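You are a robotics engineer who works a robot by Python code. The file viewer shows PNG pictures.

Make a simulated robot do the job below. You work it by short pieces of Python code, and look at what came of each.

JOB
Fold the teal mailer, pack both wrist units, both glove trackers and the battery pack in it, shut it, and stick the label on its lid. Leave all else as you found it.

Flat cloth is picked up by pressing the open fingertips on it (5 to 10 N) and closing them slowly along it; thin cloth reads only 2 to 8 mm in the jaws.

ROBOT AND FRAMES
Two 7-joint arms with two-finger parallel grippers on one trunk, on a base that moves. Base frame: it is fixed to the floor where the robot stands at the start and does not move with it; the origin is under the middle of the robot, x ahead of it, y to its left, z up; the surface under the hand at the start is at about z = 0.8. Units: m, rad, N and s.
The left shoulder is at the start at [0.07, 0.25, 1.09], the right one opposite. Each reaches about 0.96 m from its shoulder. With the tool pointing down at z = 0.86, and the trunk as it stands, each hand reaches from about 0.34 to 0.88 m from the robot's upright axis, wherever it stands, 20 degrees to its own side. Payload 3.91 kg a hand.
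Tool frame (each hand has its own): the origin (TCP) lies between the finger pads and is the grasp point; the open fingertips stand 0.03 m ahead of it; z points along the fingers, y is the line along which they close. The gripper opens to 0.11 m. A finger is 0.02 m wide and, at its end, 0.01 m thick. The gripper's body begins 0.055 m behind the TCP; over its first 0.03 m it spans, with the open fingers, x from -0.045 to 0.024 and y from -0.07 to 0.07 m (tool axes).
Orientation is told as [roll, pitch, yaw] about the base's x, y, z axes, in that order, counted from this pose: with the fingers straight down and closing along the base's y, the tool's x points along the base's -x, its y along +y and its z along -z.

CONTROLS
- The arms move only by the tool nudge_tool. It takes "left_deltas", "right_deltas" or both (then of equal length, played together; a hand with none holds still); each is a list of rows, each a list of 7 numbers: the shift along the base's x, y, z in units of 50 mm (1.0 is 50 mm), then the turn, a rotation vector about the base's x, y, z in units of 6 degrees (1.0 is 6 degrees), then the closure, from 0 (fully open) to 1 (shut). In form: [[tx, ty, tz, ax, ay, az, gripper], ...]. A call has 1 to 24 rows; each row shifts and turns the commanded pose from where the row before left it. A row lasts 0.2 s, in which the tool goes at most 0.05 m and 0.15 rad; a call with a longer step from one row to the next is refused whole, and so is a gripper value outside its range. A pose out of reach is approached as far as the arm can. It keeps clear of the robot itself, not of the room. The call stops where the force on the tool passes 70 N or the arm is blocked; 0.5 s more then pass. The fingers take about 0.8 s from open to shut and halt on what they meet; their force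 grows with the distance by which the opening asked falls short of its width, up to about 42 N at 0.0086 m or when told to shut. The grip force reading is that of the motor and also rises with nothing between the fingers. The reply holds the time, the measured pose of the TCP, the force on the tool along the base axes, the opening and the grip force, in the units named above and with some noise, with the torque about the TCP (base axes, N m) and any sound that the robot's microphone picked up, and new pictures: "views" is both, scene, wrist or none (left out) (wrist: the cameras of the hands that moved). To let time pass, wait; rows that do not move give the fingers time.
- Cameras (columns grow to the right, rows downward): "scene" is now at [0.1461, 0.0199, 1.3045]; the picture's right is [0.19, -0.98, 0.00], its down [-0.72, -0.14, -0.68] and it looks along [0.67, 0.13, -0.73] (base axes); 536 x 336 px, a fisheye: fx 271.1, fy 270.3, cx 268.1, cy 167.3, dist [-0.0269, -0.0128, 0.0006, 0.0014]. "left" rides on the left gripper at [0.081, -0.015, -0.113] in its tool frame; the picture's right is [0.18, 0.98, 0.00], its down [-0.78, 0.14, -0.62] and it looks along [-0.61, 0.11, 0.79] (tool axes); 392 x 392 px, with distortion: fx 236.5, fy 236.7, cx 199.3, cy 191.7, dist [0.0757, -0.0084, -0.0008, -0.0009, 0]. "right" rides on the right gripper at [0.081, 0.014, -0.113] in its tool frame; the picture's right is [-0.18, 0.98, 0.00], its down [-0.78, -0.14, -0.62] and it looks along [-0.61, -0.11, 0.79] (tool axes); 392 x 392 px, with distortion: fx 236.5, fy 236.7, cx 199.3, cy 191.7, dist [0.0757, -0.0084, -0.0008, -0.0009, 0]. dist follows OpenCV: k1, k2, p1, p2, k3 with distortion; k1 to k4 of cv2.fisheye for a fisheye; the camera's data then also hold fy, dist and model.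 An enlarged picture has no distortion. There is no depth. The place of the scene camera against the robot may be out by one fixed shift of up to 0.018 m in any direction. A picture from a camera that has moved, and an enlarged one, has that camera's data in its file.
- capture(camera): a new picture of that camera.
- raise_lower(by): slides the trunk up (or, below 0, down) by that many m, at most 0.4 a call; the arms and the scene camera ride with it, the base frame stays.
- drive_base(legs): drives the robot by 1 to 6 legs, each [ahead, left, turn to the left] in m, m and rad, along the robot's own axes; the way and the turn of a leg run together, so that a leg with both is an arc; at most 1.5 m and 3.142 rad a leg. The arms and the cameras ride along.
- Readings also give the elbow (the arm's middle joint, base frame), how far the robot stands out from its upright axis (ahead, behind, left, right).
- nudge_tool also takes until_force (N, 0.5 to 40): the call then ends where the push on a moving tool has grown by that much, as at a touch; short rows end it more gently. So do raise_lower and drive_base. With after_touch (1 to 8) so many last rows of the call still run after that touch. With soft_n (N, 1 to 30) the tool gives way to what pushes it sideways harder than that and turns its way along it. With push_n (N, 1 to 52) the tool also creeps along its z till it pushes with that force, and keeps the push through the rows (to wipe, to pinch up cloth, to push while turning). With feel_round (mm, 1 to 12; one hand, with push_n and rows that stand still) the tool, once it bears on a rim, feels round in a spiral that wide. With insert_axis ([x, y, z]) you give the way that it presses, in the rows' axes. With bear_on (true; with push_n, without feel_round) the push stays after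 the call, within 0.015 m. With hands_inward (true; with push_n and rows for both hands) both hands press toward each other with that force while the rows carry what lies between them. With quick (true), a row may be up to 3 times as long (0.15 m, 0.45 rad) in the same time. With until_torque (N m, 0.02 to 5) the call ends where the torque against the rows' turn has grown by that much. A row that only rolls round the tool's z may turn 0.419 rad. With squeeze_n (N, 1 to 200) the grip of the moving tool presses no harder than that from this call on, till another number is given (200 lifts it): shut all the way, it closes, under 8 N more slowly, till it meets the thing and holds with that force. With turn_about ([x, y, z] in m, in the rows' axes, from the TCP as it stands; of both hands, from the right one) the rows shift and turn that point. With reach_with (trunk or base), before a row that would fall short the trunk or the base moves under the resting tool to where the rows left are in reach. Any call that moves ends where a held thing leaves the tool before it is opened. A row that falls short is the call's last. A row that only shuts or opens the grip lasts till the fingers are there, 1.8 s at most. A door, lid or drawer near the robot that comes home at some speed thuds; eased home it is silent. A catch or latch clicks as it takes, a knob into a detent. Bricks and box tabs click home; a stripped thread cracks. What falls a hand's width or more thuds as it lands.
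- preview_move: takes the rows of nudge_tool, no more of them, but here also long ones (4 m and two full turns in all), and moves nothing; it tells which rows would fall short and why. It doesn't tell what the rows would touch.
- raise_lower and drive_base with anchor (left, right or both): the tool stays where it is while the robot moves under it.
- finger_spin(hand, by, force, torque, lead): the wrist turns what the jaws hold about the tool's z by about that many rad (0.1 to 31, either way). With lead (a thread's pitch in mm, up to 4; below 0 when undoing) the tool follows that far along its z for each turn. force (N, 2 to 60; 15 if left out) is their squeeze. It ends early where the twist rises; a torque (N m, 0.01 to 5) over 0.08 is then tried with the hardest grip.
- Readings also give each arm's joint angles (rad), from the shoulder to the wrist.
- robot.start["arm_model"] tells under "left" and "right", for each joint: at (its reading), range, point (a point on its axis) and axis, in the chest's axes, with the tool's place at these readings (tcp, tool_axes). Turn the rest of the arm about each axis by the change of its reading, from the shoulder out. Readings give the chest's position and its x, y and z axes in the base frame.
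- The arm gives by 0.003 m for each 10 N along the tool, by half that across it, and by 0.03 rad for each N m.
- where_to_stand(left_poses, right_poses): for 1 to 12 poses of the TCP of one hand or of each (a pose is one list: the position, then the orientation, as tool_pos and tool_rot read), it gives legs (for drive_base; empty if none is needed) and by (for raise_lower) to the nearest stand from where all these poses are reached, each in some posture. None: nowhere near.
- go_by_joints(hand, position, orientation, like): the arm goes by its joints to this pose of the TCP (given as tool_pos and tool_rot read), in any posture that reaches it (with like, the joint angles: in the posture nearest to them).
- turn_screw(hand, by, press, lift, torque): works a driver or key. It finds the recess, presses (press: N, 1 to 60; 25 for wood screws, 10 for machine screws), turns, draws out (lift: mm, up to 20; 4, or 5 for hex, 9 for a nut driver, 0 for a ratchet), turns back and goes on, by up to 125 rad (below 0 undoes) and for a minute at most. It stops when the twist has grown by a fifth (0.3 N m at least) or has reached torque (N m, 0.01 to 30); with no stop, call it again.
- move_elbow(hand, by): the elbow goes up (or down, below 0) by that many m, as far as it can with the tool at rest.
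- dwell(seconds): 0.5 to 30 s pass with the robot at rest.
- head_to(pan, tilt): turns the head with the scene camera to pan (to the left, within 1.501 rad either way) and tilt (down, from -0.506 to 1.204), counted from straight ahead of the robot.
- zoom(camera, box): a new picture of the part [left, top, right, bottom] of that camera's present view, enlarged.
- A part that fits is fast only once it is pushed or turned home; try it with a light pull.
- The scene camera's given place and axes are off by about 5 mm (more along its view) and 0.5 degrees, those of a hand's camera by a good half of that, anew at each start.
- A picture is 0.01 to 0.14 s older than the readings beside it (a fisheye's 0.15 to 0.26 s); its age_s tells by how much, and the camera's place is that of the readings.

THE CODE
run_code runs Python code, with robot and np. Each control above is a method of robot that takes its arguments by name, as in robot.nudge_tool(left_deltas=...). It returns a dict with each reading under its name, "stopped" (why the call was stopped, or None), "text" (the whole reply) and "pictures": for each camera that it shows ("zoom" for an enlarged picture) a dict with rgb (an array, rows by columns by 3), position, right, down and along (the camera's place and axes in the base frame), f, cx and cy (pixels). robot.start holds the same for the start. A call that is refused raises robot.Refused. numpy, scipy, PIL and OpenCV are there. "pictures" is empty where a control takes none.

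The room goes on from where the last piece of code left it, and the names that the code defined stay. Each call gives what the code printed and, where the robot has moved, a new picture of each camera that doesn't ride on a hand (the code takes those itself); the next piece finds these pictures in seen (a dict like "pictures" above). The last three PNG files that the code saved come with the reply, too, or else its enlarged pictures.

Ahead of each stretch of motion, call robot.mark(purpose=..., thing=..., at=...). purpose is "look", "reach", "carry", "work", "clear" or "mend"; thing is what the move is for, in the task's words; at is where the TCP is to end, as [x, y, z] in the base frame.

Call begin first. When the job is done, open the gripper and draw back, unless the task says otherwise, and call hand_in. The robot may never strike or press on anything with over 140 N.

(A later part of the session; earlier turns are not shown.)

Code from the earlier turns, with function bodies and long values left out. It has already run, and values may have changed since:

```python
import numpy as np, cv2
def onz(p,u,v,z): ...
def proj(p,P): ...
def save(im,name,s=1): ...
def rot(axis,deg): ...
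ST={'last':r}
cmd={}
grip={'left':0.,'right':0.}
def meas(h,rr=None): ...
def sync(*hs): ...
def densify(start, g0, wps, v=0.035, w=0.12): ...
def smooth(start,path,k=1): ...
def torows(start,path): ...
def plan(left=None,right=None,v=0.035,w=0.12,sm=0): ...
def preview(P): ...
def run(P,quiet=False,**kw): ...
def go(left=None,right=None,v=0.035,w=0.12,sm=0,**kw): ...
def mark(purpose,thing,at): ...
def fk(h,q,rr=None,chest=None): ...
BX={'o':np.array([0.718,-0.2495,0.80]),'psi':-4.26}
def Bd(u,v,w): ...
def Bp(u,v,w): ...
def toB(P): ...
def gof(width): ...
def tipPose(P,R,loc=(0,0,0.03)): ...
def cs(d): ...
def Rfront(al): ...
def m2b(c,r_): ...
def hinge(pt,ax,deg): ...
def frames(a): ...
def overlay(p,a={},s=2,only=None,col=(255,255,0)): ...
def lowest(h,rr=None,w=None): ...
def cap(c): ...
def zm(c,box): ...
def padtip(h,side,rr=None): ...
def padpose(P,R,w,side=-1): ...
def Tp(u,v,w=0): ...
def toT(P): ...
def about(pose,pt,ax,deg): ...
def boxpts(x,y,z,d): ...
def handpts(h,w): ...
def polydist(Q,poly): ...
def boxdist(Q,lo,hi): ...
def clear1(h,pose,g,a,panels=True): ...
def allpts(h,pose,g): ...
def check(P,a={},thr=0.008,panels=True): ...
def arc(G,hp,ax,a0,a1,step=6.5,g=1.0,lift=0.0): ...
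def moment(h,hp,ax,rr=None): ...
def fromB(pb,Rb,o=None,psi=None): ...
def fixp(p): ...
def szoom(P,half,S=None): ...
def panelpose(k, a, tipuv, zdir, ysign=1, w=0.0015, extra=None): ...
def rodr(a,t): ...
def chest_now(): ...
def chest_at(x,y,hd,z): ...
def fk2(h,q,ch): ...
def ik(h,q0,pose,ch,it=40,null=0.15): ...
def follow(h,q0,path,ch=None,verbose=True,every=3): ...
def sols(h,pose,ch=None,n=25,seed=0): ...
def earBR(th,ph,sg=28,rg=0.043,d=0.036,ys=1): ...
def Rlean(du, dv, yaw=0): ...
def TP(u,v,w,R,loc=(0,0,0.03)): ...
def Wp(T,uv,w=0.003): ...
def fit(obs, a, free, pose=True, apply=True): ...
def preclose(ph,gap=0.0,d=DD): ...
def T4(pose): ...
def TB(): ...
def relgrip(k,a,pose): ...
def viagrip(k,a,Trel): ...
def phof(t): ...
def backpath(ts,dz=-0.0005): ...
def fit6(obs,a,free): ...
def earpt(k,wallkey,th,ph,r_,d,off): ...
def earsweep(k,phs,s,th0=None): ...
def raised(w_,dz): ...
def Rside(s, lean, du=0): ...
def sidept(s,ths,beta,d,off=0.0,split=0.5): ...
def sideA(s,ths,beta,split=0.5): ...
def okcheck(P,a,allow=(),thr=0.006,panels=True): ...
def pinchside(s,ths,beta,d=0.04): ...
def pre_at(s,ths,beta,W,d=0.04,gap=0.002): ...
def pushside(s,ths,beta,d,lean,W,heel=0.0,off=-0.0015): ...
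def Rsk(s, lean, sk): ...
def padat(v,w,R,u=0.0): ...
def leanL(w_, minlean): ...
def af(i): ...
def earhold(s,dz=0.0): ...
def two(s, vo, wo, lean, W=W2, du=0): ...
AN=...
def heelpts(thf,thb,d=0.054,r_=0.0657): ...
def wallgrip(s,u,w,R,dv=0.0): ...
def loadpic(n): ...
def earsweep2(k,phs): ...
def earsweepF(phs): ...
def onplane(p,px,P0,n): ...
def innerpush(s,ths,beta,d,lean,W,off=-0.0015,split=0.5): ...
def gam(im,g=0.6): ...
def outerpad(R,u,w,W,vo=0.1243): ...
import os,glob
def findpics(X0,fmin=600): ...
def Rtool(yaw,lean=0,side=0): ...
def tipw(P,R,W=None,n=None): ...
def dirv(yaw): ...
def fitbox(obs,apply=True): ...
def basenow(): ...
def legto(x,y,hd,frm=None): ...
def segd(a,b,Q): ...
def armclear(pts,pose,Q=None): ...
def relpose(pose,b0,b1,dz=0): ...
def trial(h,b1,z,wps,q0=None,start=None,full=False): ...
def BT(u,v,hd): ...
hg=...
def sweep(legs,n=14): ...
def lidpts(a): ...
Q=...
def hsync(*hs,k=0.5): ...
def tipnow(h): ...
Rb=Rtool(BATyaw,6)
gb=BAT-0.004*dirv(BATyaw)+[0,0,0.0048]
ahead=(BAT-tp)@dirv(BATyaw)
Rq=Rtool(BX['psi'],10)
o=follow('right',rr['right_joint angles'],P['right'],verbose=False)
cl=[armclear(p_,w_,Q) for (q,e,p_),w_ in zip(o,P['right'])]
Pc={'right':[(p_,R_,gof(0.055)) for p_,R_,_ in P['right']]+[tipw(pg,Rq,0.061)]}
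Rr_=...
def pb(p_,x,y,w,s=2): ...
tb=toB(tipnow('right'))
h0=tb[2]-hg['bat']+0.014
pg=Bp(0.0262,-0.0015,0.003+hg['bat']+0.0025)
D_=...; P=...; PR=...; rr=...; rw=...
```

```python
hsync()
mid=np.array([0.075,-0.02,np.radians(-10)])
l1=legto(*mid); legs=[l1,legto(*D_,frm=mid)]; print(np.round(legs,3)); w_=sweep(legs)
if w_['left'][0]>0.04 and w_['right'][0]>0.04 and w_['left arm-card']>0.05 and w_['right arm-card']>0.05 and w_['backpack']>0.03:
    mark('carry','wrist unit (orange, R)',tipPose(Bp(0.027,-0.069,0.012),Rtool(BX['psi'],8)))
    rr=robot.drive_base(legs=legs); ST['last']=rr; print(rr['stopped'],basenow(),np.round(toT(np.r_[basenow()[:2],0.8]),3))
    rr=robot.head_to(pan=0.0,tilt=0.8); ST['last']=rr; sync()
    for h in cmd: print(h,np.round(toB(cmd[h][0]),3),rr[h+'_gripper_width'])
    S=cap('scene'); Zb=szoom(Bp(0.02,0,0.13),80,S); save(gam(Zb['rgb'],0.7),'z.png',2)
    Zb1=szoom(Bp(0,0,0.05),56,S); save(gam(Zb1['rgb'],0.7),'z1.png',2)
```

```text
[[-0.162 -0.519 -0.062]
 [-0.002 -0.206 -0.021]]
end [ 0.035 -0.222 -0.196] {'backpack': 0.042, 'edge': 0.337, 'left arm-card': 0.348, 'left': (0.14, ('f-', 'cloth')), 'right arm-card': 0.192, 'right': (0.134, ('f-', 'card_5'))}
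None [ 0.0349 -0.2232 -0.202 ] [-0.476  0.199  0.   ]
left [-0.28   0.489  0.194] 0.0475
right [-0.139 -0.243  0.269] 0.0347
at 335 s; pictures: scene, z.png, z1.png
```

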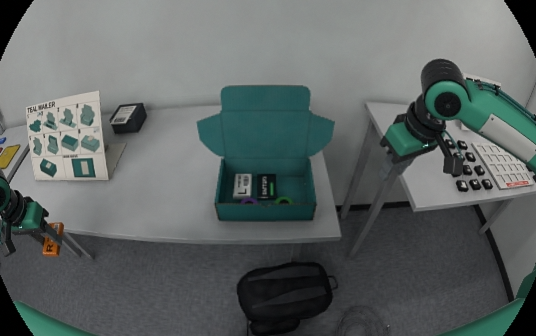

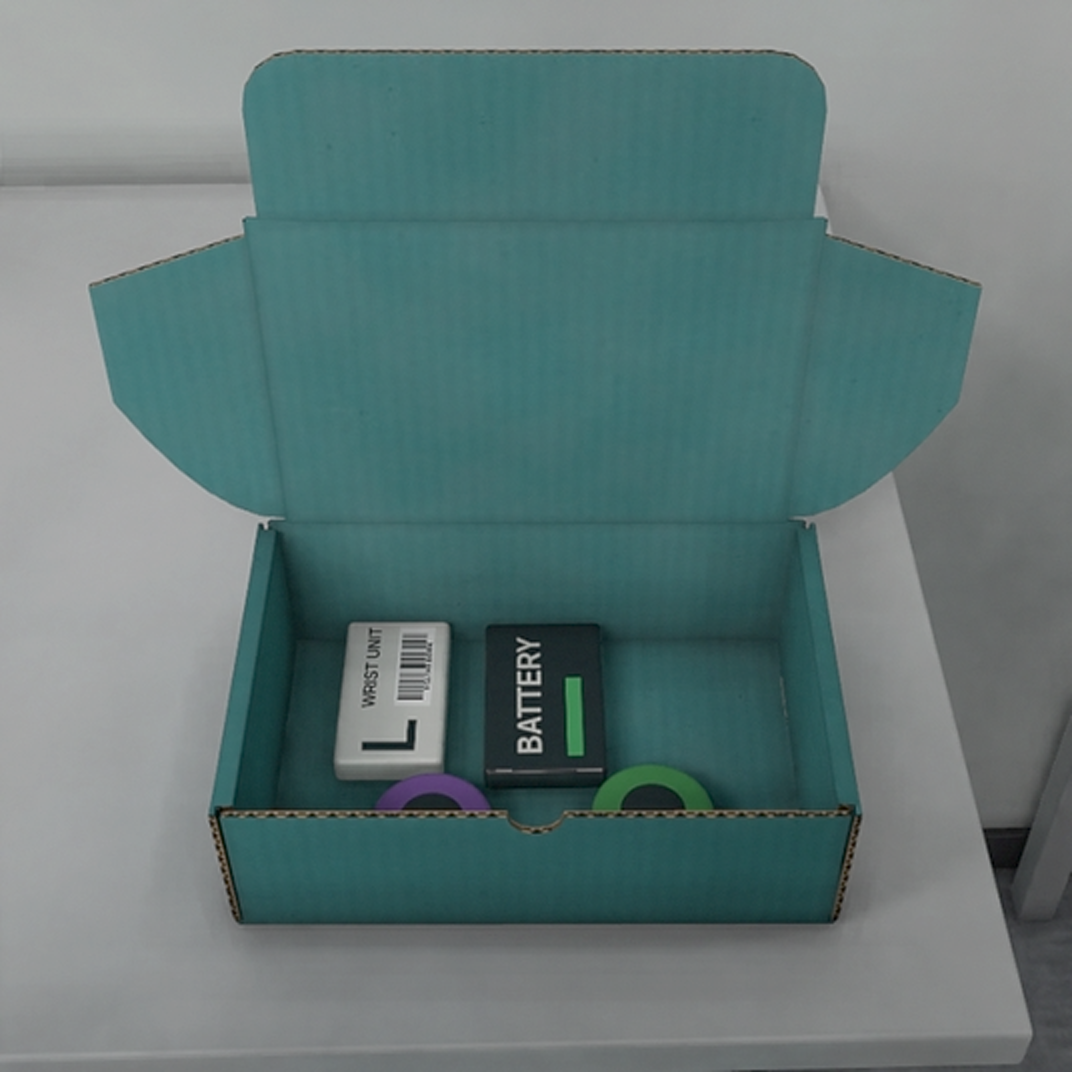

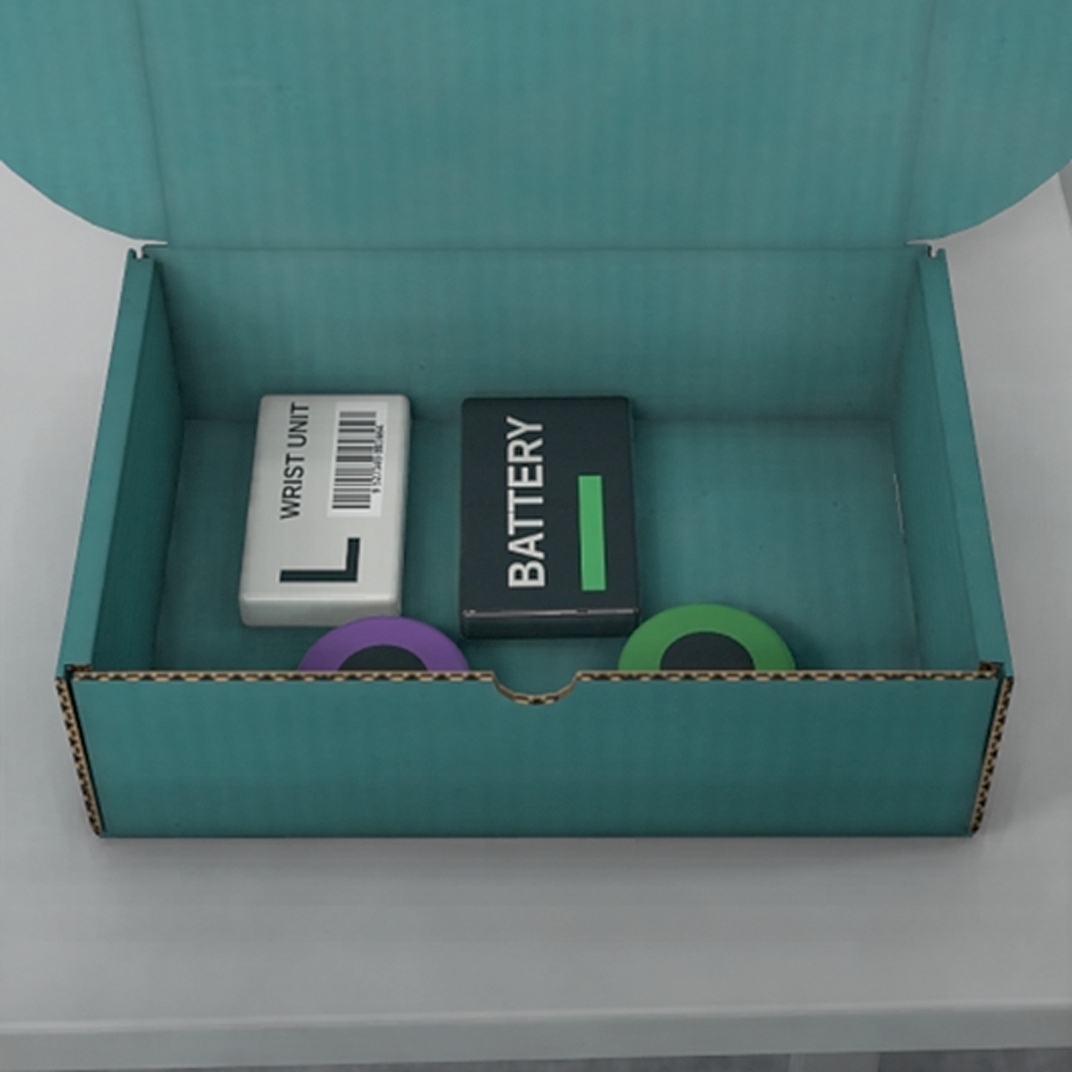

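```python
fitbox([(Zb1,(-.0798,.1235,.0757),(60,681),2),(Zb1,(-.0798,-.1227,.0757),(1009,680),2),(Zb1,(-.0798,.1227,.002),(98,833),2),(Zb1,(-.0798,-.1227,.002),(976,831),2),(Zb1,(.0798,.1235,.078),(132,252),2),(Zb1,(.0798,-.1227,.078),(940,251),2),(Zb1,(.0783,.1152,.003),(186,420),2),(Zb1,(.0783,-.1152,.003),(893,419),2)])
def fitang(obs,a,free):
    def res(x):
        F=frames({**a,**dict(zip(free,x))}); out=[]
        for p_,k,uv,px,s in obs: out+=list(proj(p_,Wp(F[k],uv,*uv[2:]))[0]-((np.array(px)+0.5)/s-0.5))
        return np.array(out)
    x=np.array([float(a.get(k,0)) for k in free])
    for _ in range(10):
        r0=res(x); J=np.array([(res(x+np.eye(len(x))[i]*0.05)-r0)/0.05 for i in range(len(x))]).T; x=x-np.clip(np.linalg.lstsq(J,r0,rcond=None)[0],-15,15)
    print(dict(zip(free,np.round(x,1))),'res',np.round(res(x),1)); return {**a,**dict(zip(free,[float(t) for t in x]))}
AN.setdefault('tuck',0)
obs=[(Zb,'lid',(0.3075,0.112),(244,219),2),(Zb,'lid',(0.3075,-0.112),(826,220),2),(Zb,'tuck',(0.376,0.086),(297,55),2),(Zb,'tuck',(0.376,-0.086),(775,55),2),(Zb,'dL',(0.278,0.1768),(90,289),2),(Zb,'dL',(0.219,0.1768),(114,403),2),(Zb,'dR',(0.278,-0.1768),(981,289),2),(Zb,'dR',(0.219,-0.1768),(958,402),2),(Zb,'back',(0.154,0.112),(283,521),2),(Zb,'back',(0.154,-0.112),(791,521),2)]
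AN=fitang(obs,AN,['back','lid','tuck','dL','dR'])
save(overlay(Zb,AN,s=2,only=('lid','tuck','dL','dR','back','front')),'z.png',1)
print('battery',pb(Zb1,630,399,0.017),pb(Zb1,639,611,0.017),pb(Zb1,461,612,0.017),'green back edge',pb(Zb1,707,604,0.017),'unit',pb(Zb1,409,396,0.02),pb(Zb1,402,597,0.02))
print('wall inner top edges',pb(Zb1,152,262,0.078),pb(Zb1,90,665,0.078),pb(Zb1,919,261,0.078),pb(Zb1,979,662,0.078))
```

```text
shift [ 2.6   0.44 -0.25] res [ 1.2  0.1 -1.4 -0.1  2.3  1.8 -2.   2.1  0.4 -1.1 -0.  -1.1 -0.  -0.8
 -0.6 -0.8]
{'o': array([ 0.63509882, -0.33969568,  0.8       ]), 'psi': -11.478290345421245}
{'back': np.float64(85.8), 'lid': np.float64(1.0), 'tuck': np.float64(0.5), 'dL': np.float64(0.8), 'dR': np.float64(0.6)} res [ 1.9  1.3 -0.5  0.5 -0.2  0.1 -0.4 -0.   2.1 -0.6  2.8  1.8 -0.9 -1.2
 -1.4  1.7  3.1  0.3 -1.8 -0. ]
battery [ 0.0736 -0.0295] [-0.0119 -0.0302] [-0.0121  0.0227] green back edge [-0.0093 -0.0505] unit [0.0723 0.0413] [-0.0088  0.0402]
wall inner top edges [0.0742 0.1169] [-0.0764  0.1163] [ 0.0743 -0.1159] [-0.0759 -0.1159]
at 335 s; pictures: z.png
```

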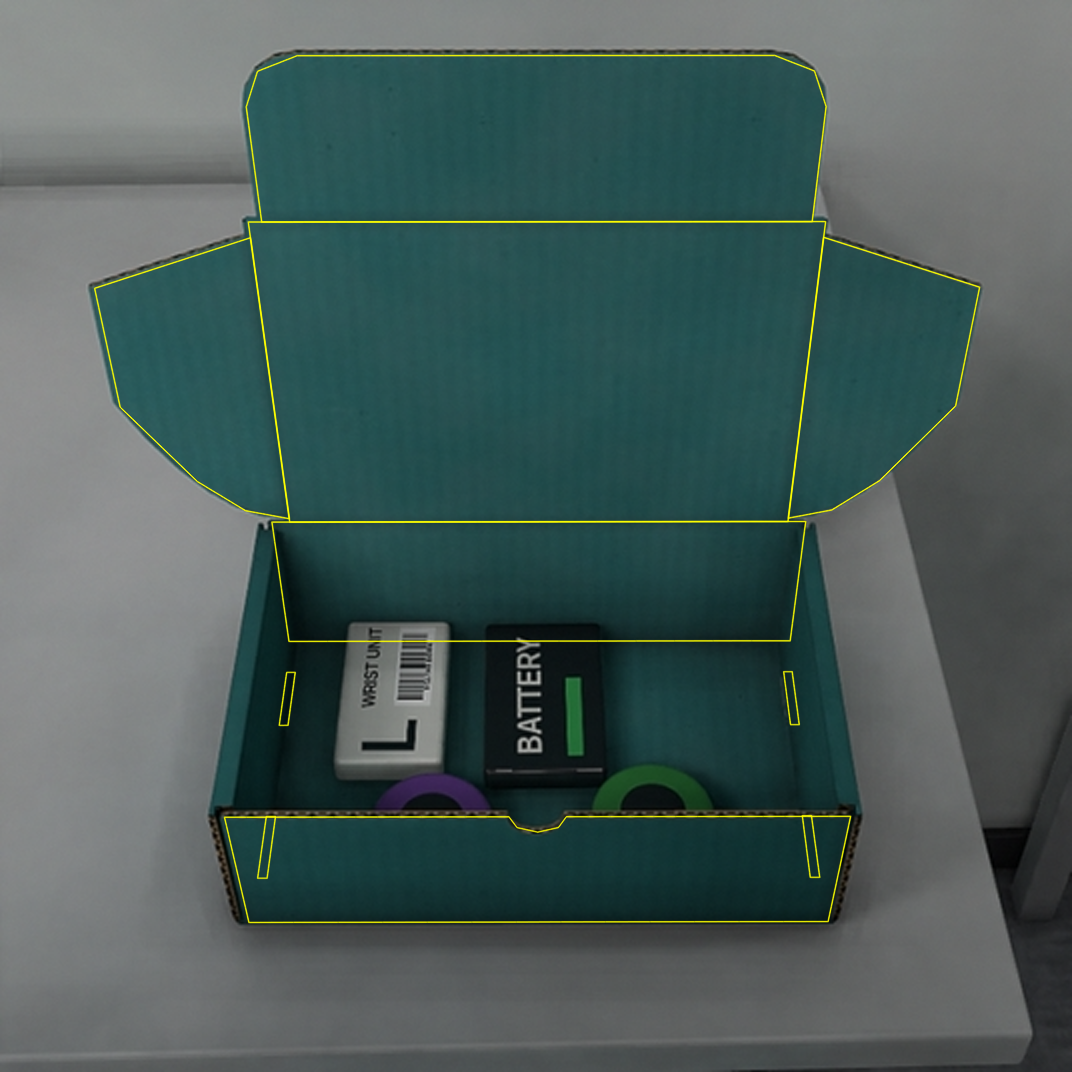

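```python
Rq=Rtool(BX['psi'],6); pg=Bp(0.0275,-0.0695,0.003+hg['orange']+0.002)
lw=[tipw(Bp(-0.06,0.14,0.14),Rtool(BX['psi']+4,6)),tipw(Bp(0.01,-0.05,0.125),Rq),tipw(pg+Bd(-0.008,0,0.075),Rq),tipw(pg+Bd(-0.002,0,0.026),Rq)]
P=plan(left=lw,v=0.042,sm=1)
Pc={'left':[(p_,R_,gof(0.0475)) for p_,R_,_ in P['left']]+[tipw(pg,Rq,0.054)]}; check(Pc,AN,thr=0.015)
if okcheck(P,AN,thr=0.008):
    rr=run(P,views='wrist'); L=rr['pictures']['left']; save(gam(L['rgb']),'l.png',2)
    S=cap('scene'); Z=szoom(Bp(0,-0.05,0.05),40,S); save(gam(Z['rgb']),'z.png',2); print(np.round(toB(tipnow('left')),4))
```

```text
check 19 rows
   ('left', 'f-', 'tR') [(16, 10), (17, 6), (18, 3)]
   ('left', 'f-', 'iR') [(16, 10), (17, 6), (18, 3)]
   ('left', 'body', 'lid') [(16, 14), (17, 10), (18, 6)]
   ('left', 'f-', 'eBR') [(17, 10), (18, 7)]
   ('left', 'f-', 'sR') [(17, 13), (18, 10)]
   ('left', 'f+', 'base') [(18, 11)]
   ('left', 'f+', 'table') [(18, 13)]
   ('left', 'f-', 'base') [(18, 11)]
   ('left', 'f-', 'table') [(18, 13)]
   ('left', 'body', 'dR') [(18, 13)]
left p [ 0.6458 -0.4115  0.8701] err mm [2.6 0.8 0.1] deg [ 0.1 -0.  -0. ] F [-0.1, 0.1, -1.4] T [0.03, 0.06, 0.01] w 0.0475 gf 19.2 q [ 1.34  0.11 -1.56  1.3   1.25 -1.46  1.21]
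t 339.3 stopped None ["left joints allow a turn about the tool's z of: [4.189, -2.269]"]
[ 0.0279 -0.0682  0.0403]
at 339 s; pictures: scene, l.png, z.png
```

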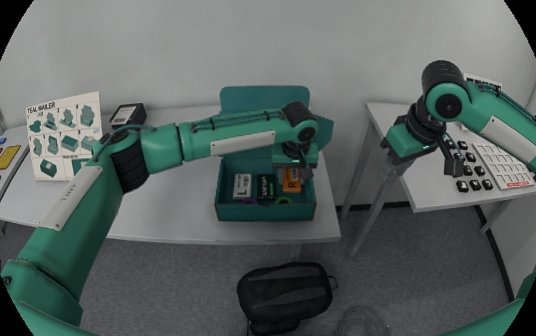

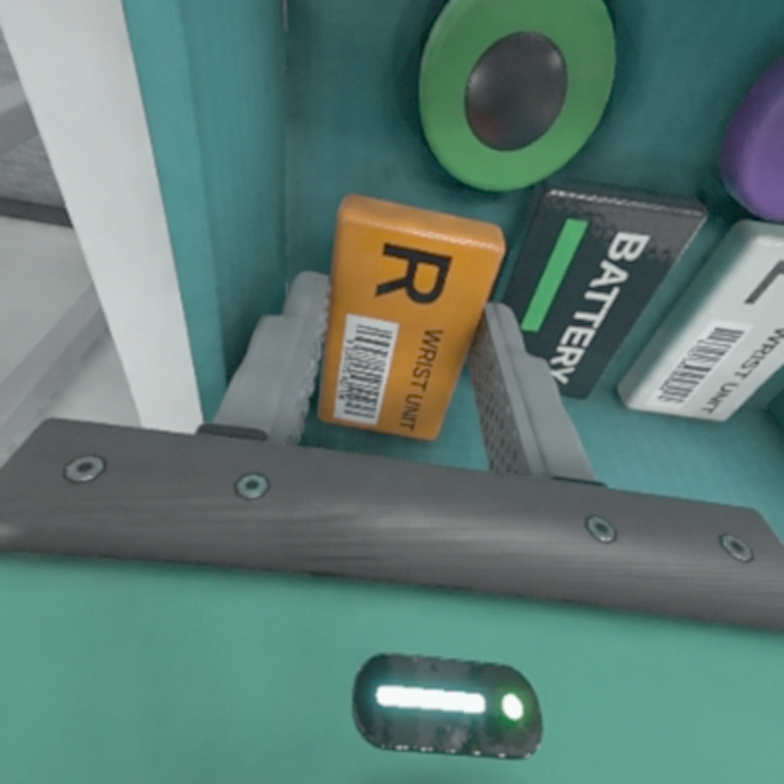

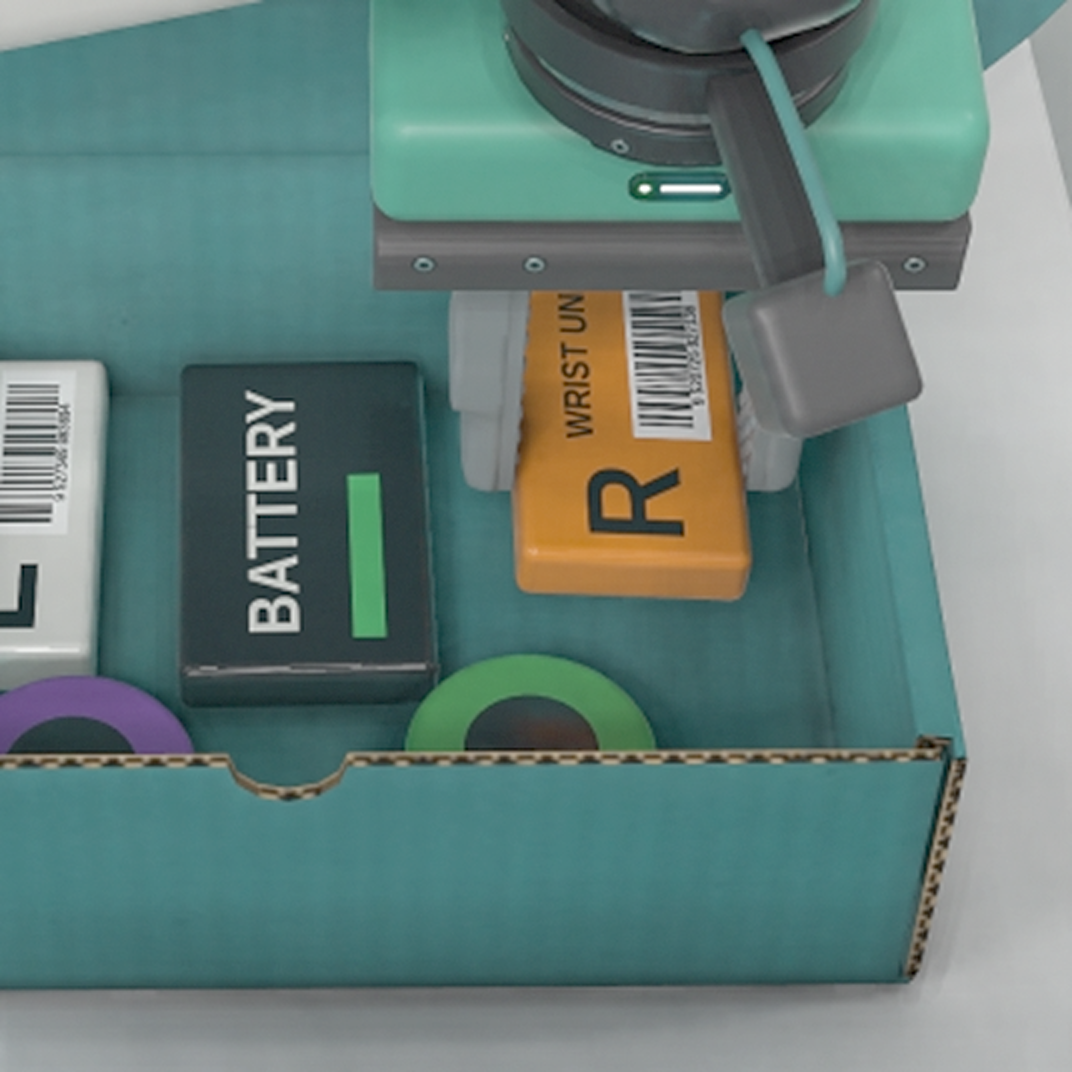

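```python
tb=toB(tipnow('left')); h0=tb[2]-hg['orange']+0.017
print('green',pb(L,517,90,0.0185),'battery edge',pb(L,545,192,0.016),'orange',pb(L,337,215,h0-0.001),pb(L,506,246,h0-0.001),pb(L,437,440,h0+0.001),pb(L,318,420,h0+0.001),'wall foot',pb(L,288,150,0.003))
TAU=20; GA,GD=0.108,0.036
def flappose(s,a,back=0.0,ga=GA,gd=GD,tau=TAU):
    z=np.array([-np.cos(np.radians(tau)),-s*np.sin(np.radians(tau))])
    tip=np.array([0.154+ga,s*(0.112+gd)])-back*z
    return panelpose('dL' if s>0 else 'dR',a,tip,z,ysign=-s)
def stateA(phi,gam_,back): return {**AN,'dL':phi,'dR':phi,'back':back,'lid':180-gam_-back}
g0=180-AN['back']-AN['lid']
states=[stateA(p_,g0,AN['back']) for p_ in np.linspace(0.7,93,15)]+[stateA(93.5,g_,b_) for g_,b_ in zip(np.linspace(g0,32,11)[1:],np.minimum(np.linspace(AN['back'],AN['back']+12,11)[1:],89))]
for h,s in (('left',1),('right',-1)):
    st=cmd[h] if h=='right' else tipw(pg+[0,0,0.11],Rq)[:2]
    path=densify(st,0.5,[flappose(s,AN,0.06)+(0.7,)])+[flappose(s,a_)+(1.0,) for a_ in states]
    o=follow(h,ST['last'][h+'_joint angles'],path,every=6)
```

```text
green [-0.0372 -0.0456] battery edge [-0.0112 -0.0257] orange [-0.0058 -0.0909] [-0.0056 -0.0417] [ 0.0821 -0.0414] [ 0.0792 -0.091 ] wall foot [-0.004 -0.112]
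0 [ 1.45  0.17 -1.5   1.38  1.35 -1.53  1.1 ] err 0.000 elbow [ 0.55 -0.03  1.14] wrist [ 0.63 -0.39  1.15]
6 [ 1.52  0.45 -1.47  1.47  1.54 -1.41  0.25] err 0.000 elbow [0.55 0.08 1.17] wrist [ 0.69 -0.26  1.2 ]
12 [ 1.54  0.59 -1.38  1.32  1.77 -1.52 -0.7 ] err 0.000 elbow [0.53 0.14 1.18] wrist [ 0.77 -0.14  1.24]
18 [ 1.49  0.66 -1.44  1.5   1.63 -1.35 -0.26] err 0.000 elbow [0.52 0.16 1.17] wrist [ 0.73 -0.14  1.19]
24 [ 1.53  0.64 -1.5   1.68  1.39 -1.36  0.65] err 0.000 elbow [0.53 0.16 1.18] wrist [ 0.67 -0.19  1.2 ]
30 [ 1.57  0.61 -1.62  1.9   1.05 -1.41  1.41] err 0.000 elbow [0.53 0.15 1.19] wrist [ 0.58 -0.22  1.17]
36 [ 1.26  0.65 -1.78  2.2  -0.01 -1.56  1.8 ] err 0.000 elbow [0.51 0.16 1.08] wrist [ 0.44 -0.19  1.02]
38 [ 1.08  0.64 -1.78  2.15 -0.4  -1.59  1.82] err 0.000 elbow [0.48 0.17 1.03] wrist [ 0.42 -0.19  0.95]
0 [ 1.65  1.01 -1.46  2.17  1.6  -1.55  0.71] err 0.000 elbow [ 0.22 -0.85  1.21] wrist [ 0.44 -0.56  1.26]
6 [ 1.61  0.8  -1.46  1.7   1.73 -1.45 -0.2 ] err 0.000 elbow [ 0.29 -0.81  1.2 ] wrist [ 0.58 -0.59  1.25]
12 [ 1.51  0.58 -1.45  1.34  1.76 -1.41 -0.69] err 0.000 elbow [ 0.35 -0.75  1.17] wrist [ 0.68 -0.58  1.19]
18 [ 1.53  0.64 -1.5   1.6   1.51 -1.31  0.22] err 0.000 elbow [ 0.34 -0.77  1.18] wrist [ 0.62 -0.53  1.19]
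24 [ 1.58  0.54 -1.57  1.67  1.32 -1.44  1.08] err 0.000 elbow [ 0.37 -0.74  1.19] wrist [ 0.6  -0.45  1.2 ]
30 [ 1.5   0.61 -1.73  2.11  0.58 -1.46  1.7 ] err 0.000 elbow [ 0.35 -0.76  1.16] wrist [ 0.46 -0.41  1.1 ]
35 [ 1.11  0.6  -1.81  2.13 -0.38 -1.62  1.83] err 0.000 elbow [ 0.31 -0.75  1.03] wrist [ 0.37 -0.39  0.95]
at 339 s; pictures: none, as the robot has not moved
```

```python
p0=cmd['left'][0]+Bd(-0.002,-0.0008,-0.0263)
P=plan(left=[(p0+[0,0,0.011],Rq,None),(p0,Rq,None),(p0,Rq,None)],v=0.03)
rr=run(P); print('tip',np.round(toB(tipnow('left')),4))
if abs(rr['left_ft_force'][2])<8:
    WO=0.036
    preL=flappose(1,AN,0.045); preR=flappose(-1,AN,0.045)
    lw=[(p0,Rq,gof(0.0545),2),(p0+Bd(-0.004,0,0.055),Rq,gof(0.0545)),tipw(Bp(0.0,-0.045,0.135),Rtool(BX['psi']-10,6),0.05),tipw(Bp(-0.01,0.10,0.215),Rtool(BX['psi']-55,10),0.04),tipw(Bp(0.045,0.172,0.245),Rtool(BX['psi']-82,18),WO),preL+(gof(WO),)]
    PL=densify(cmd['left'],grip['left'],lw,0.04,0.13); PL=PL[:2]+smooth(PL[1][:2],PL[2:],1)
    rw=[tipw(Bp(0.03,-0.19,0.25),Rtool(BX['psi']+75,18),WO),preR+(gof(WO),)]
    PR=densify(cmd['right'],grip['right'],rw,0.03,0.1); PR=smooth(cmd['right'],PR,1)
    PR=[cmd['right']+(grip['right'],)]*(len(PL)-len(PR))+PR
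    P={'left':PL,'right':PR}; print(len(PL),len(PR)); check(P,AN,thr=0.015)
    if okcheck(P,AN,thr=0.002):
        mark('reach','teal mailer (dust flaps)',flappose(1,AN)[0])
        rr=run(P,views='wrist'); L=rr['pictures']['left']; Rr_=rr['pictures']['right']
        save(np.hstack([overlay(L,AN,s=2,only=('lid','tuck','dL','back')),overlay(Rr_,AN,s=2,only=('lid','tuck','dR','back'))]),'l.png',1)
        S=cap('scene'); Z=szoom(Bp(0.02,0,0.13),85,S); save(gam(Z['rgb'],0.7),'z.png',2)
```

```text
left p [ 0.6436 -0.413   0.8443] err mm [ 2.5 -0.4  0.6] deg [ 0.2 -0.2 -0. ] F [0.3, 1.0, -0.4] T [0.01, 0.01, 0.0] w 0.0475 gf 18.9 q [ 1.3   0.1  -1.57  1.28  1.22 -1.43  1.21]
t 340.2 stopped None ["left joints allow a turn about the tool's z of: [4.189, -2.269]"]
tip [ 0.0261 -0.07    0.0145]
19 19
check 19 rows
   ('left', 'f+', 'base') [(0, 11), (1, 11)]
   ('left', 'f+', 'table') [(0, 13), (1, 13)]
   ('left', 'f-', 'base') [(0, 11), (1, 11)]
   ('left', 'f-', 'table') [(0, 13), (1, 13)]
   ('left', 'body', 'lid') [(0, 10), (1, 10), (2, 14)]
   ('left', 'f-', 'eFR') [(1, 14)]
   ('left', 'f-', 'eBR') [(1, 6), (2, 6)]
   ('left', 'f-', 'sR') [(1, 9), (2, 9)]
   ('left', 'f-', 'tR') [(1, 2), (2, 2), (3, 11)]
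   ('left', 'f-', 'iR') [(1, 2), (2, 2), (3, 11)]
  BAD ('left', 'f-', 'iR') [(1, 2), (2, 2)]
at 340 s; pictures: scene
```

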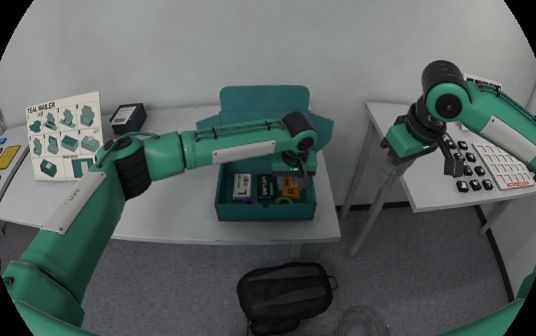

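```python
for i in range(3): P['left'][i]=(P['left'][i][0]+Bd(0,0.001,0),)+P['left'][i][1:]
if okcheck(P,AN,thr=0.0015):
    mark('reach','teal mailer (dust flaps)',flappose(1,AN)[0])
    rr=run(P,views='wrist'); L=rr['pictures']['left']; Rr_=rr['pictures']['right']
    save(np.hstack([overlay(L,AN,s=2,only=('lid','tuck','dL','back')),overlay(Rr_,AN,s=2,only=('lid','tuck','dR','back'))]),'l.png',1)
    S=cap('scene'); Z=szoom(Bp(0.02,0,0.13),85,S); save(gam(Z['rgb'],0.7),'z.png',2)
```

```text
left p [ 0.7632 -0.1891  1.0536] err mm [ 1.2 -0.8 -0.2] deg [0.1 0.  0. ] F [0.4, 0.2, 0.6] T [0.02, -0.03, 0.05] w 0.0362 gf 0.1 q [ 1.5   0.58 -1.3   1.28  1.74 -1.59 -0.84]
right p [ 0.6944 -0.5304  1.0551] err mm [ 1.3 -1.7  1.4] deg [-0.1  0.3 -0.2] F [-0.6, 0.2, 0.8] T [-0.01, -0.01, 0.01] w 0.036 gf 0.2 q [ 1.54  0.58 -1.37  1.28  1.79 -1.55 -0.84]
t 345.3 stopped None ["left joints allow a turn about the tool's z of: [2.094, -3.84]", "right joints allow a turn about the tool's z of: [3.84, -2.094]"]
at 345 s; pictures: scene, l.png, z.png
```

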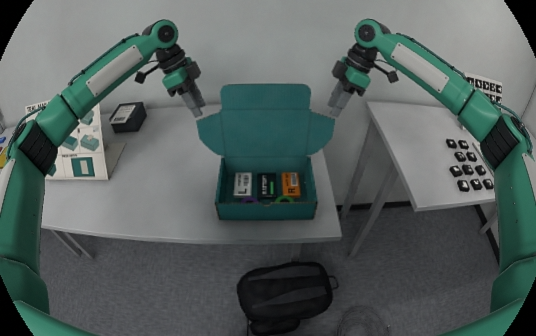

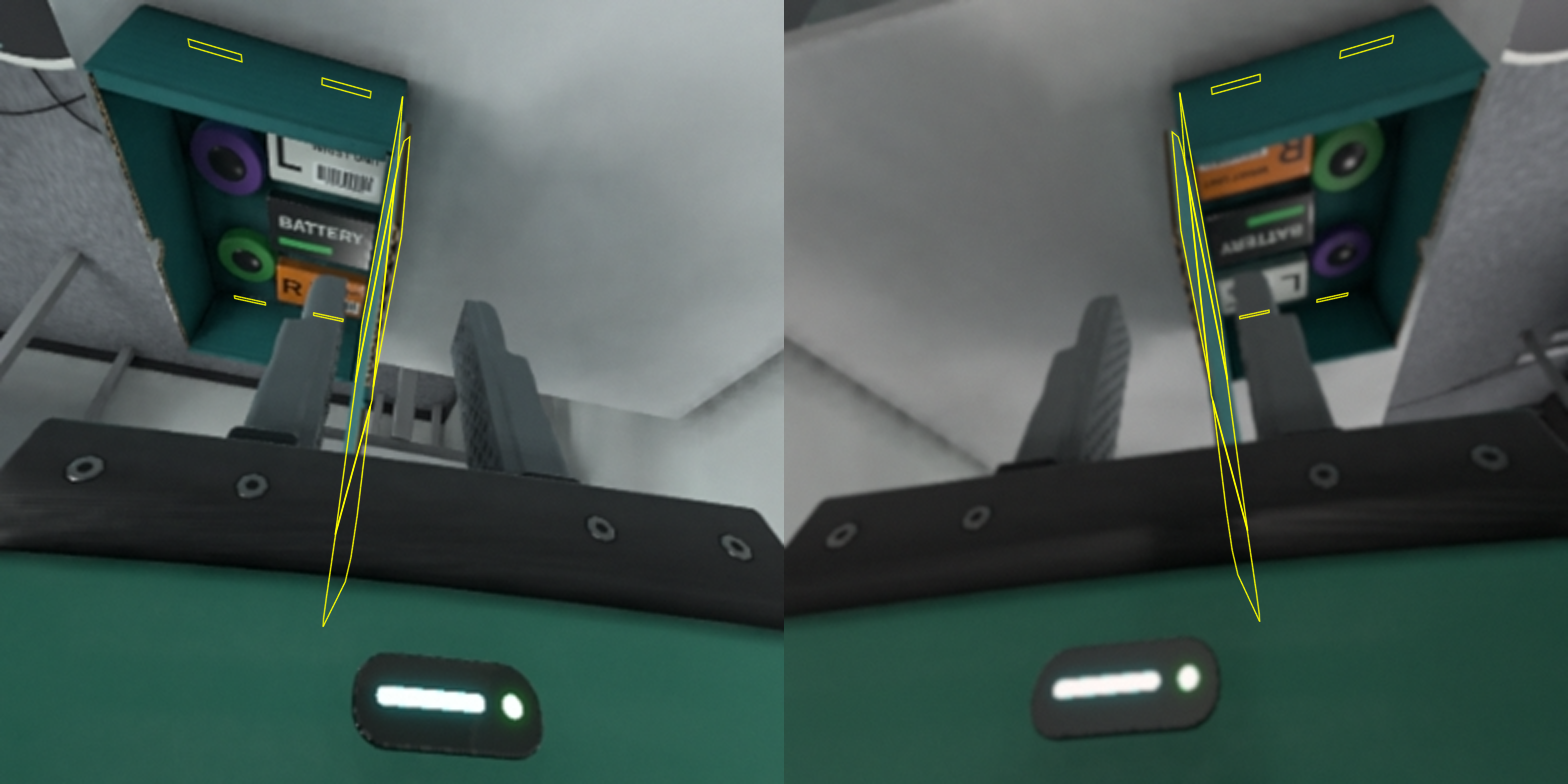

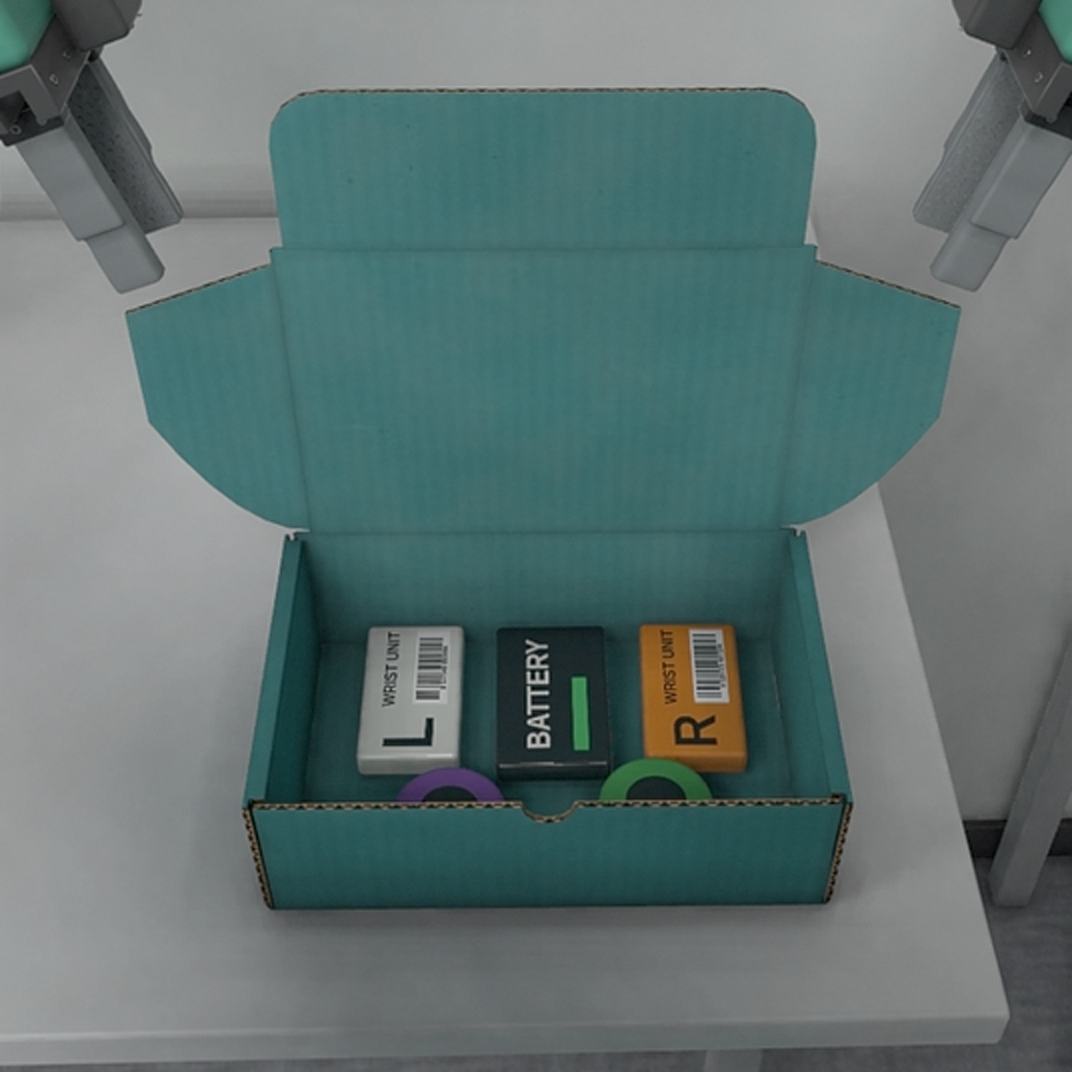

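```python
fitbox([(Z,(-.0798,.1235,.0757),(246,811),2),(Z,(-.0798,-.1227,.0757),(849,804),2),(Z,(-.0798,.1227,.002),(270,906),2),(Z,(-.0798,-.1227,.002),(828,900),2),(Z,(.0798,.1235,.078),(288,535),2),(Z,(.0798,-.1227,.078),(803,531),2),(Z,(.0783,.1152,.003),(322,645),2),(Z,(.0783,-.1152,.003),(775,642),2)])
obs=[(Z,'lid',(0.3075,0.112),(271,251),2),(Z,'lid',(0.3075,-0.112),(816,246),2),(Z,'tuck',(0.376,0.086),(318,94),2),(Z,'tuck',(0.376,-0.086),(770,93),2),(Z,'dL',(0.278,0.1768),(126,313),2),(Z,'dL',(0.219,0.1768),(148,418),2),(Z,'dR',(0.278,-0.1768),(960,310),2),(Z,'dR',(0.219,-0.1768),(938,418),2),(Z,'back',(0.154,0.112),(308,532),2),(Z,'back',(0.154,-0.112),(782,529),2)]
AN=fitang(obs,AN,['back','lid','tuck','dL','dR'])
def drawhand(im,p_,h,s=2,col=(255,0,0)):
    pos,R_=meas(h); w_=ST['last'][h+'_gripper_width']
    for sg in (1,-1):
        for zz in (0.03,0.008):
            pts=np.array([pos+R_@np.array([x,sg*(w_/2+y),zz]) for x,y in ((-.01,0),(.01,0),(.01,.01),(-.01,.01))])
            uv=(proj(p_,pts)+0.5)*s-0.5; cv2.polylines(im,[np.round(uv*16).astype(np.int32)],True,col,1,cv2.LINE_AA,4)
    return im
im=overlay({**Z,'rgb':gam(Z['rgb'],0.7)},AN,s=2,only=('lid','tuck','dL','dR','back','front','sL','sR'))
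for h in cmd: drawhand(im,Z,h)
save(im,'z.png',1)
save(np.hstack([drawhand(overlay(L,AN,s=2,only=('lid','dL','sL','front')),L,'left'),drawhand(overlay(Rr_,AN,s=2,only=('lid','dR','sR','front')),Rr_,'right')]),'l.png',1)
```

```text
shift [ 1.61 -2.18  0.49] res [ 0.5 -0.6 -0.1  0.3  1.2  1.5 -0.7  1.9  0.2 -0.2 -0.  -0.1  0.2 -1.4
 -1.4 -1.7]
{'o': array([ 0.63671068, -0.34187096,  0.8       ]), 'psi': -10.98638098275294}
{'back': np.float64(85.8), 'lid': np.float64(1.1), 'tuck': np.float64(0.4), 'dL': np.float64(-1.1), 'dR': np.float64(0.6)} res [ 1.8  0.4 -0.7  1.2  1.1  0.6 -1.5 -0.1  2.7 -0.6  3.8  2.5 -0.9 -0.5
 -1.1  1.   2.9  0.2 -1.4 -0. ]
at 345 s; pictures: z.png, l.png
```

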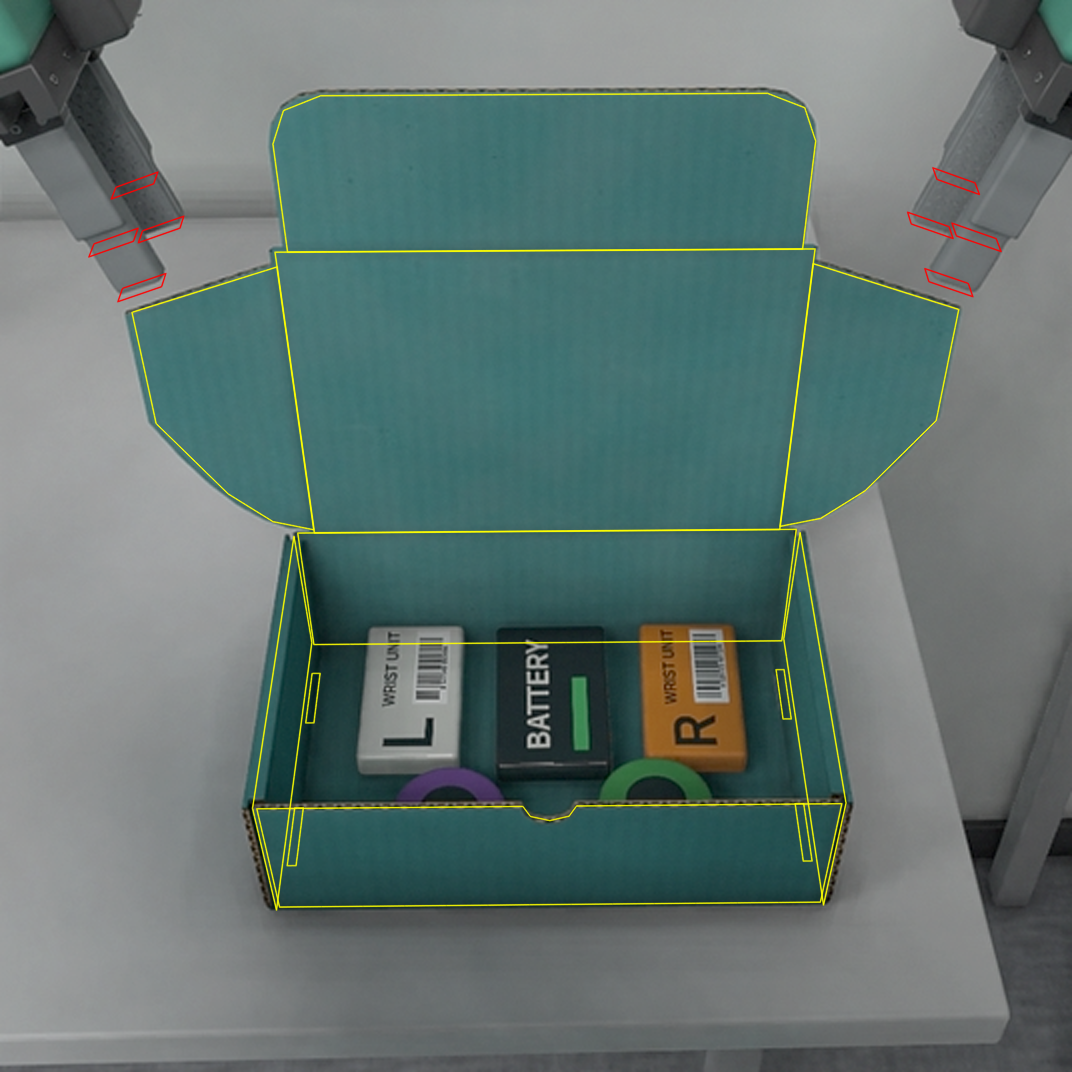

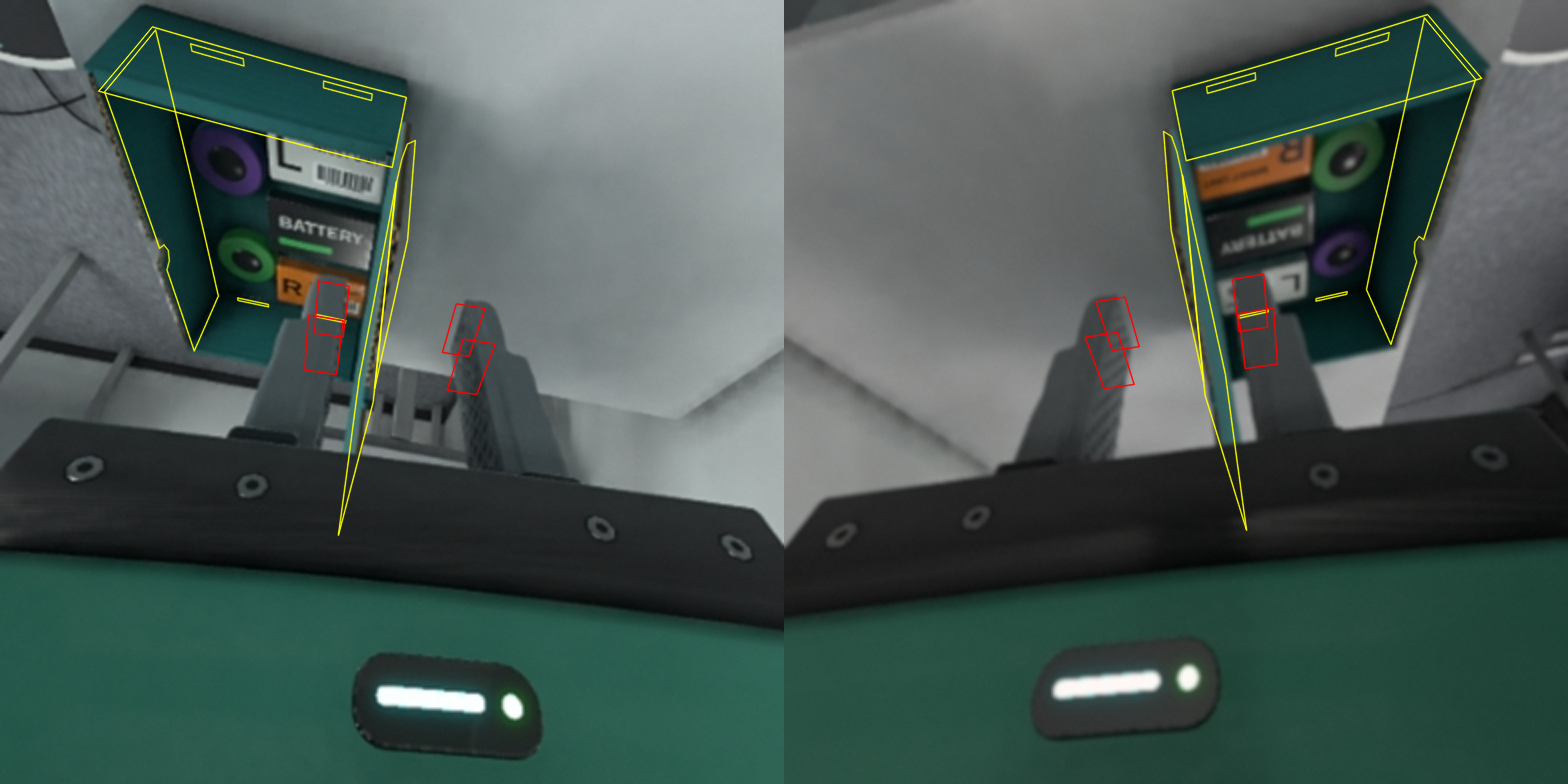

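```python
AN.update({'back':87.2,'lid':1.0,'dL':0.7,'dR':0.7}); hsync()
P={}
for h,s in (('left',1),('right',-1)):
    g_=flappose(s,AN,gd=GD+0.0005)
    P[h]=[flappose(s,AN,0.026,gd=GD+0.0005)+(gof(WO),),flappose(s,AN,0.008,gd=GD+0.0005)+(gof(WO),),g_+(gof(WO),),g_+(1.0,)]
if okcheck(P,AN,allow=('dL','dR'),thr=0.004):
    rr=run(P,squeeze_n=200)
    if all(0.0005<rr[h+'_gripper_width']<0.005 for h in cmd):
        g0=180-AN['back']-AN['lid']
        states=[stateA(p_,g0,AN['back']) for p_ in np.linspace(0.7,93,14)[1:]]
        P={h:[flappose(s,a_,gd=GD+0.0005)+(1.0,) for a_ in states] for h,s in (('left',1),('right',-1))}
        if okcheck(P,lambda i:states[i],allow=('dL','dR'),thr=0.004):
            mark('work','teal mailer (fold the dust flaps in)',P['left'][-1][0])
            rr=run(P,views='wrist'); AN=dict(states[-1]); L=rr['pictures']['left']; Rr_=rr['pictures']['right']
            save(np.hstack([overlay({**L,'rgb':gam(L['rgb'])},AN,s=2,only=('dL','iL')),overlay({**Rr_,'rgb':gam(Rr_['rgb'])},AN,s=2,only=('dR','iR'))]),'l.png',1)
            S=cap('scene'); Z=szoom(Bp(0.02,0,0.12),75,S); save(overlay({**Z,'rgb':gam(Z['rgb'],0.7)},AN,s=2,only=('front',)),'z.png',1)
```

```text
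left p [ 0.7525 -0.2035  1.0128] err mm [-0.  -0.9  1. ] deg [0.1 0.  0.1] F [-0.1, -1.8, -0.2] T [0.0, 0.0, -0.01] w 0.0023 gf 42.0 q [ 1.43  0.59 -1.31  1.35  1.68 -1.49 -0.8 ]
right p [ 0.692  -0.5143  1.0121] err mm [0.  0.  0.3] deg [ 0.1 -0.   0. ] F [0.5, 1.6, -0.3] T [-0.04, -0.01, -0.01] w 0.0019 gf 42.0 q [ 1.47  0.58 -1.39  1.33  1.73 -1.46 -0.83]
t 347.6 stopped None ["left joints allow a turn about the tool's z of: [2.094, -3.84]", "right joints allow a turn about the tool's z of: [3.84, -2.094]"]
left p [ 0.6997 -0.2422  1.0131] err mm [ 1.8 -0.1 -0.1] deg [ 0.1  0.1 -0.2] F [0.2, -2.2, -0.3] T [-0.11, 0.03, -0.15] w 0.0023 gf 41.7 q [ 1.48  0.54 -1.43  1.7   1.21 -1.56  1.2 ]
right p [ 0.6552 -0.4573  1.0122] err mm [-0.9 -0.1 -1. ] deg [-0.  -0.1 -0. ] F [0.9, 0.3, -1.7] T [-0.05, 0.06, 0.16] w 0.0019 gf 42.0 q [ 1.56  0.53 -1.53  1.7   1.26 -1.49  1.22]
t 350.6 stopped None ["left joints allow a turn about the tool's z of: [4.189, -2.094]", "right joints allow a turn about the tool's z of: [2.094, -4.189]"]
at 351 s; pictures: scene, l.png, z.png
```

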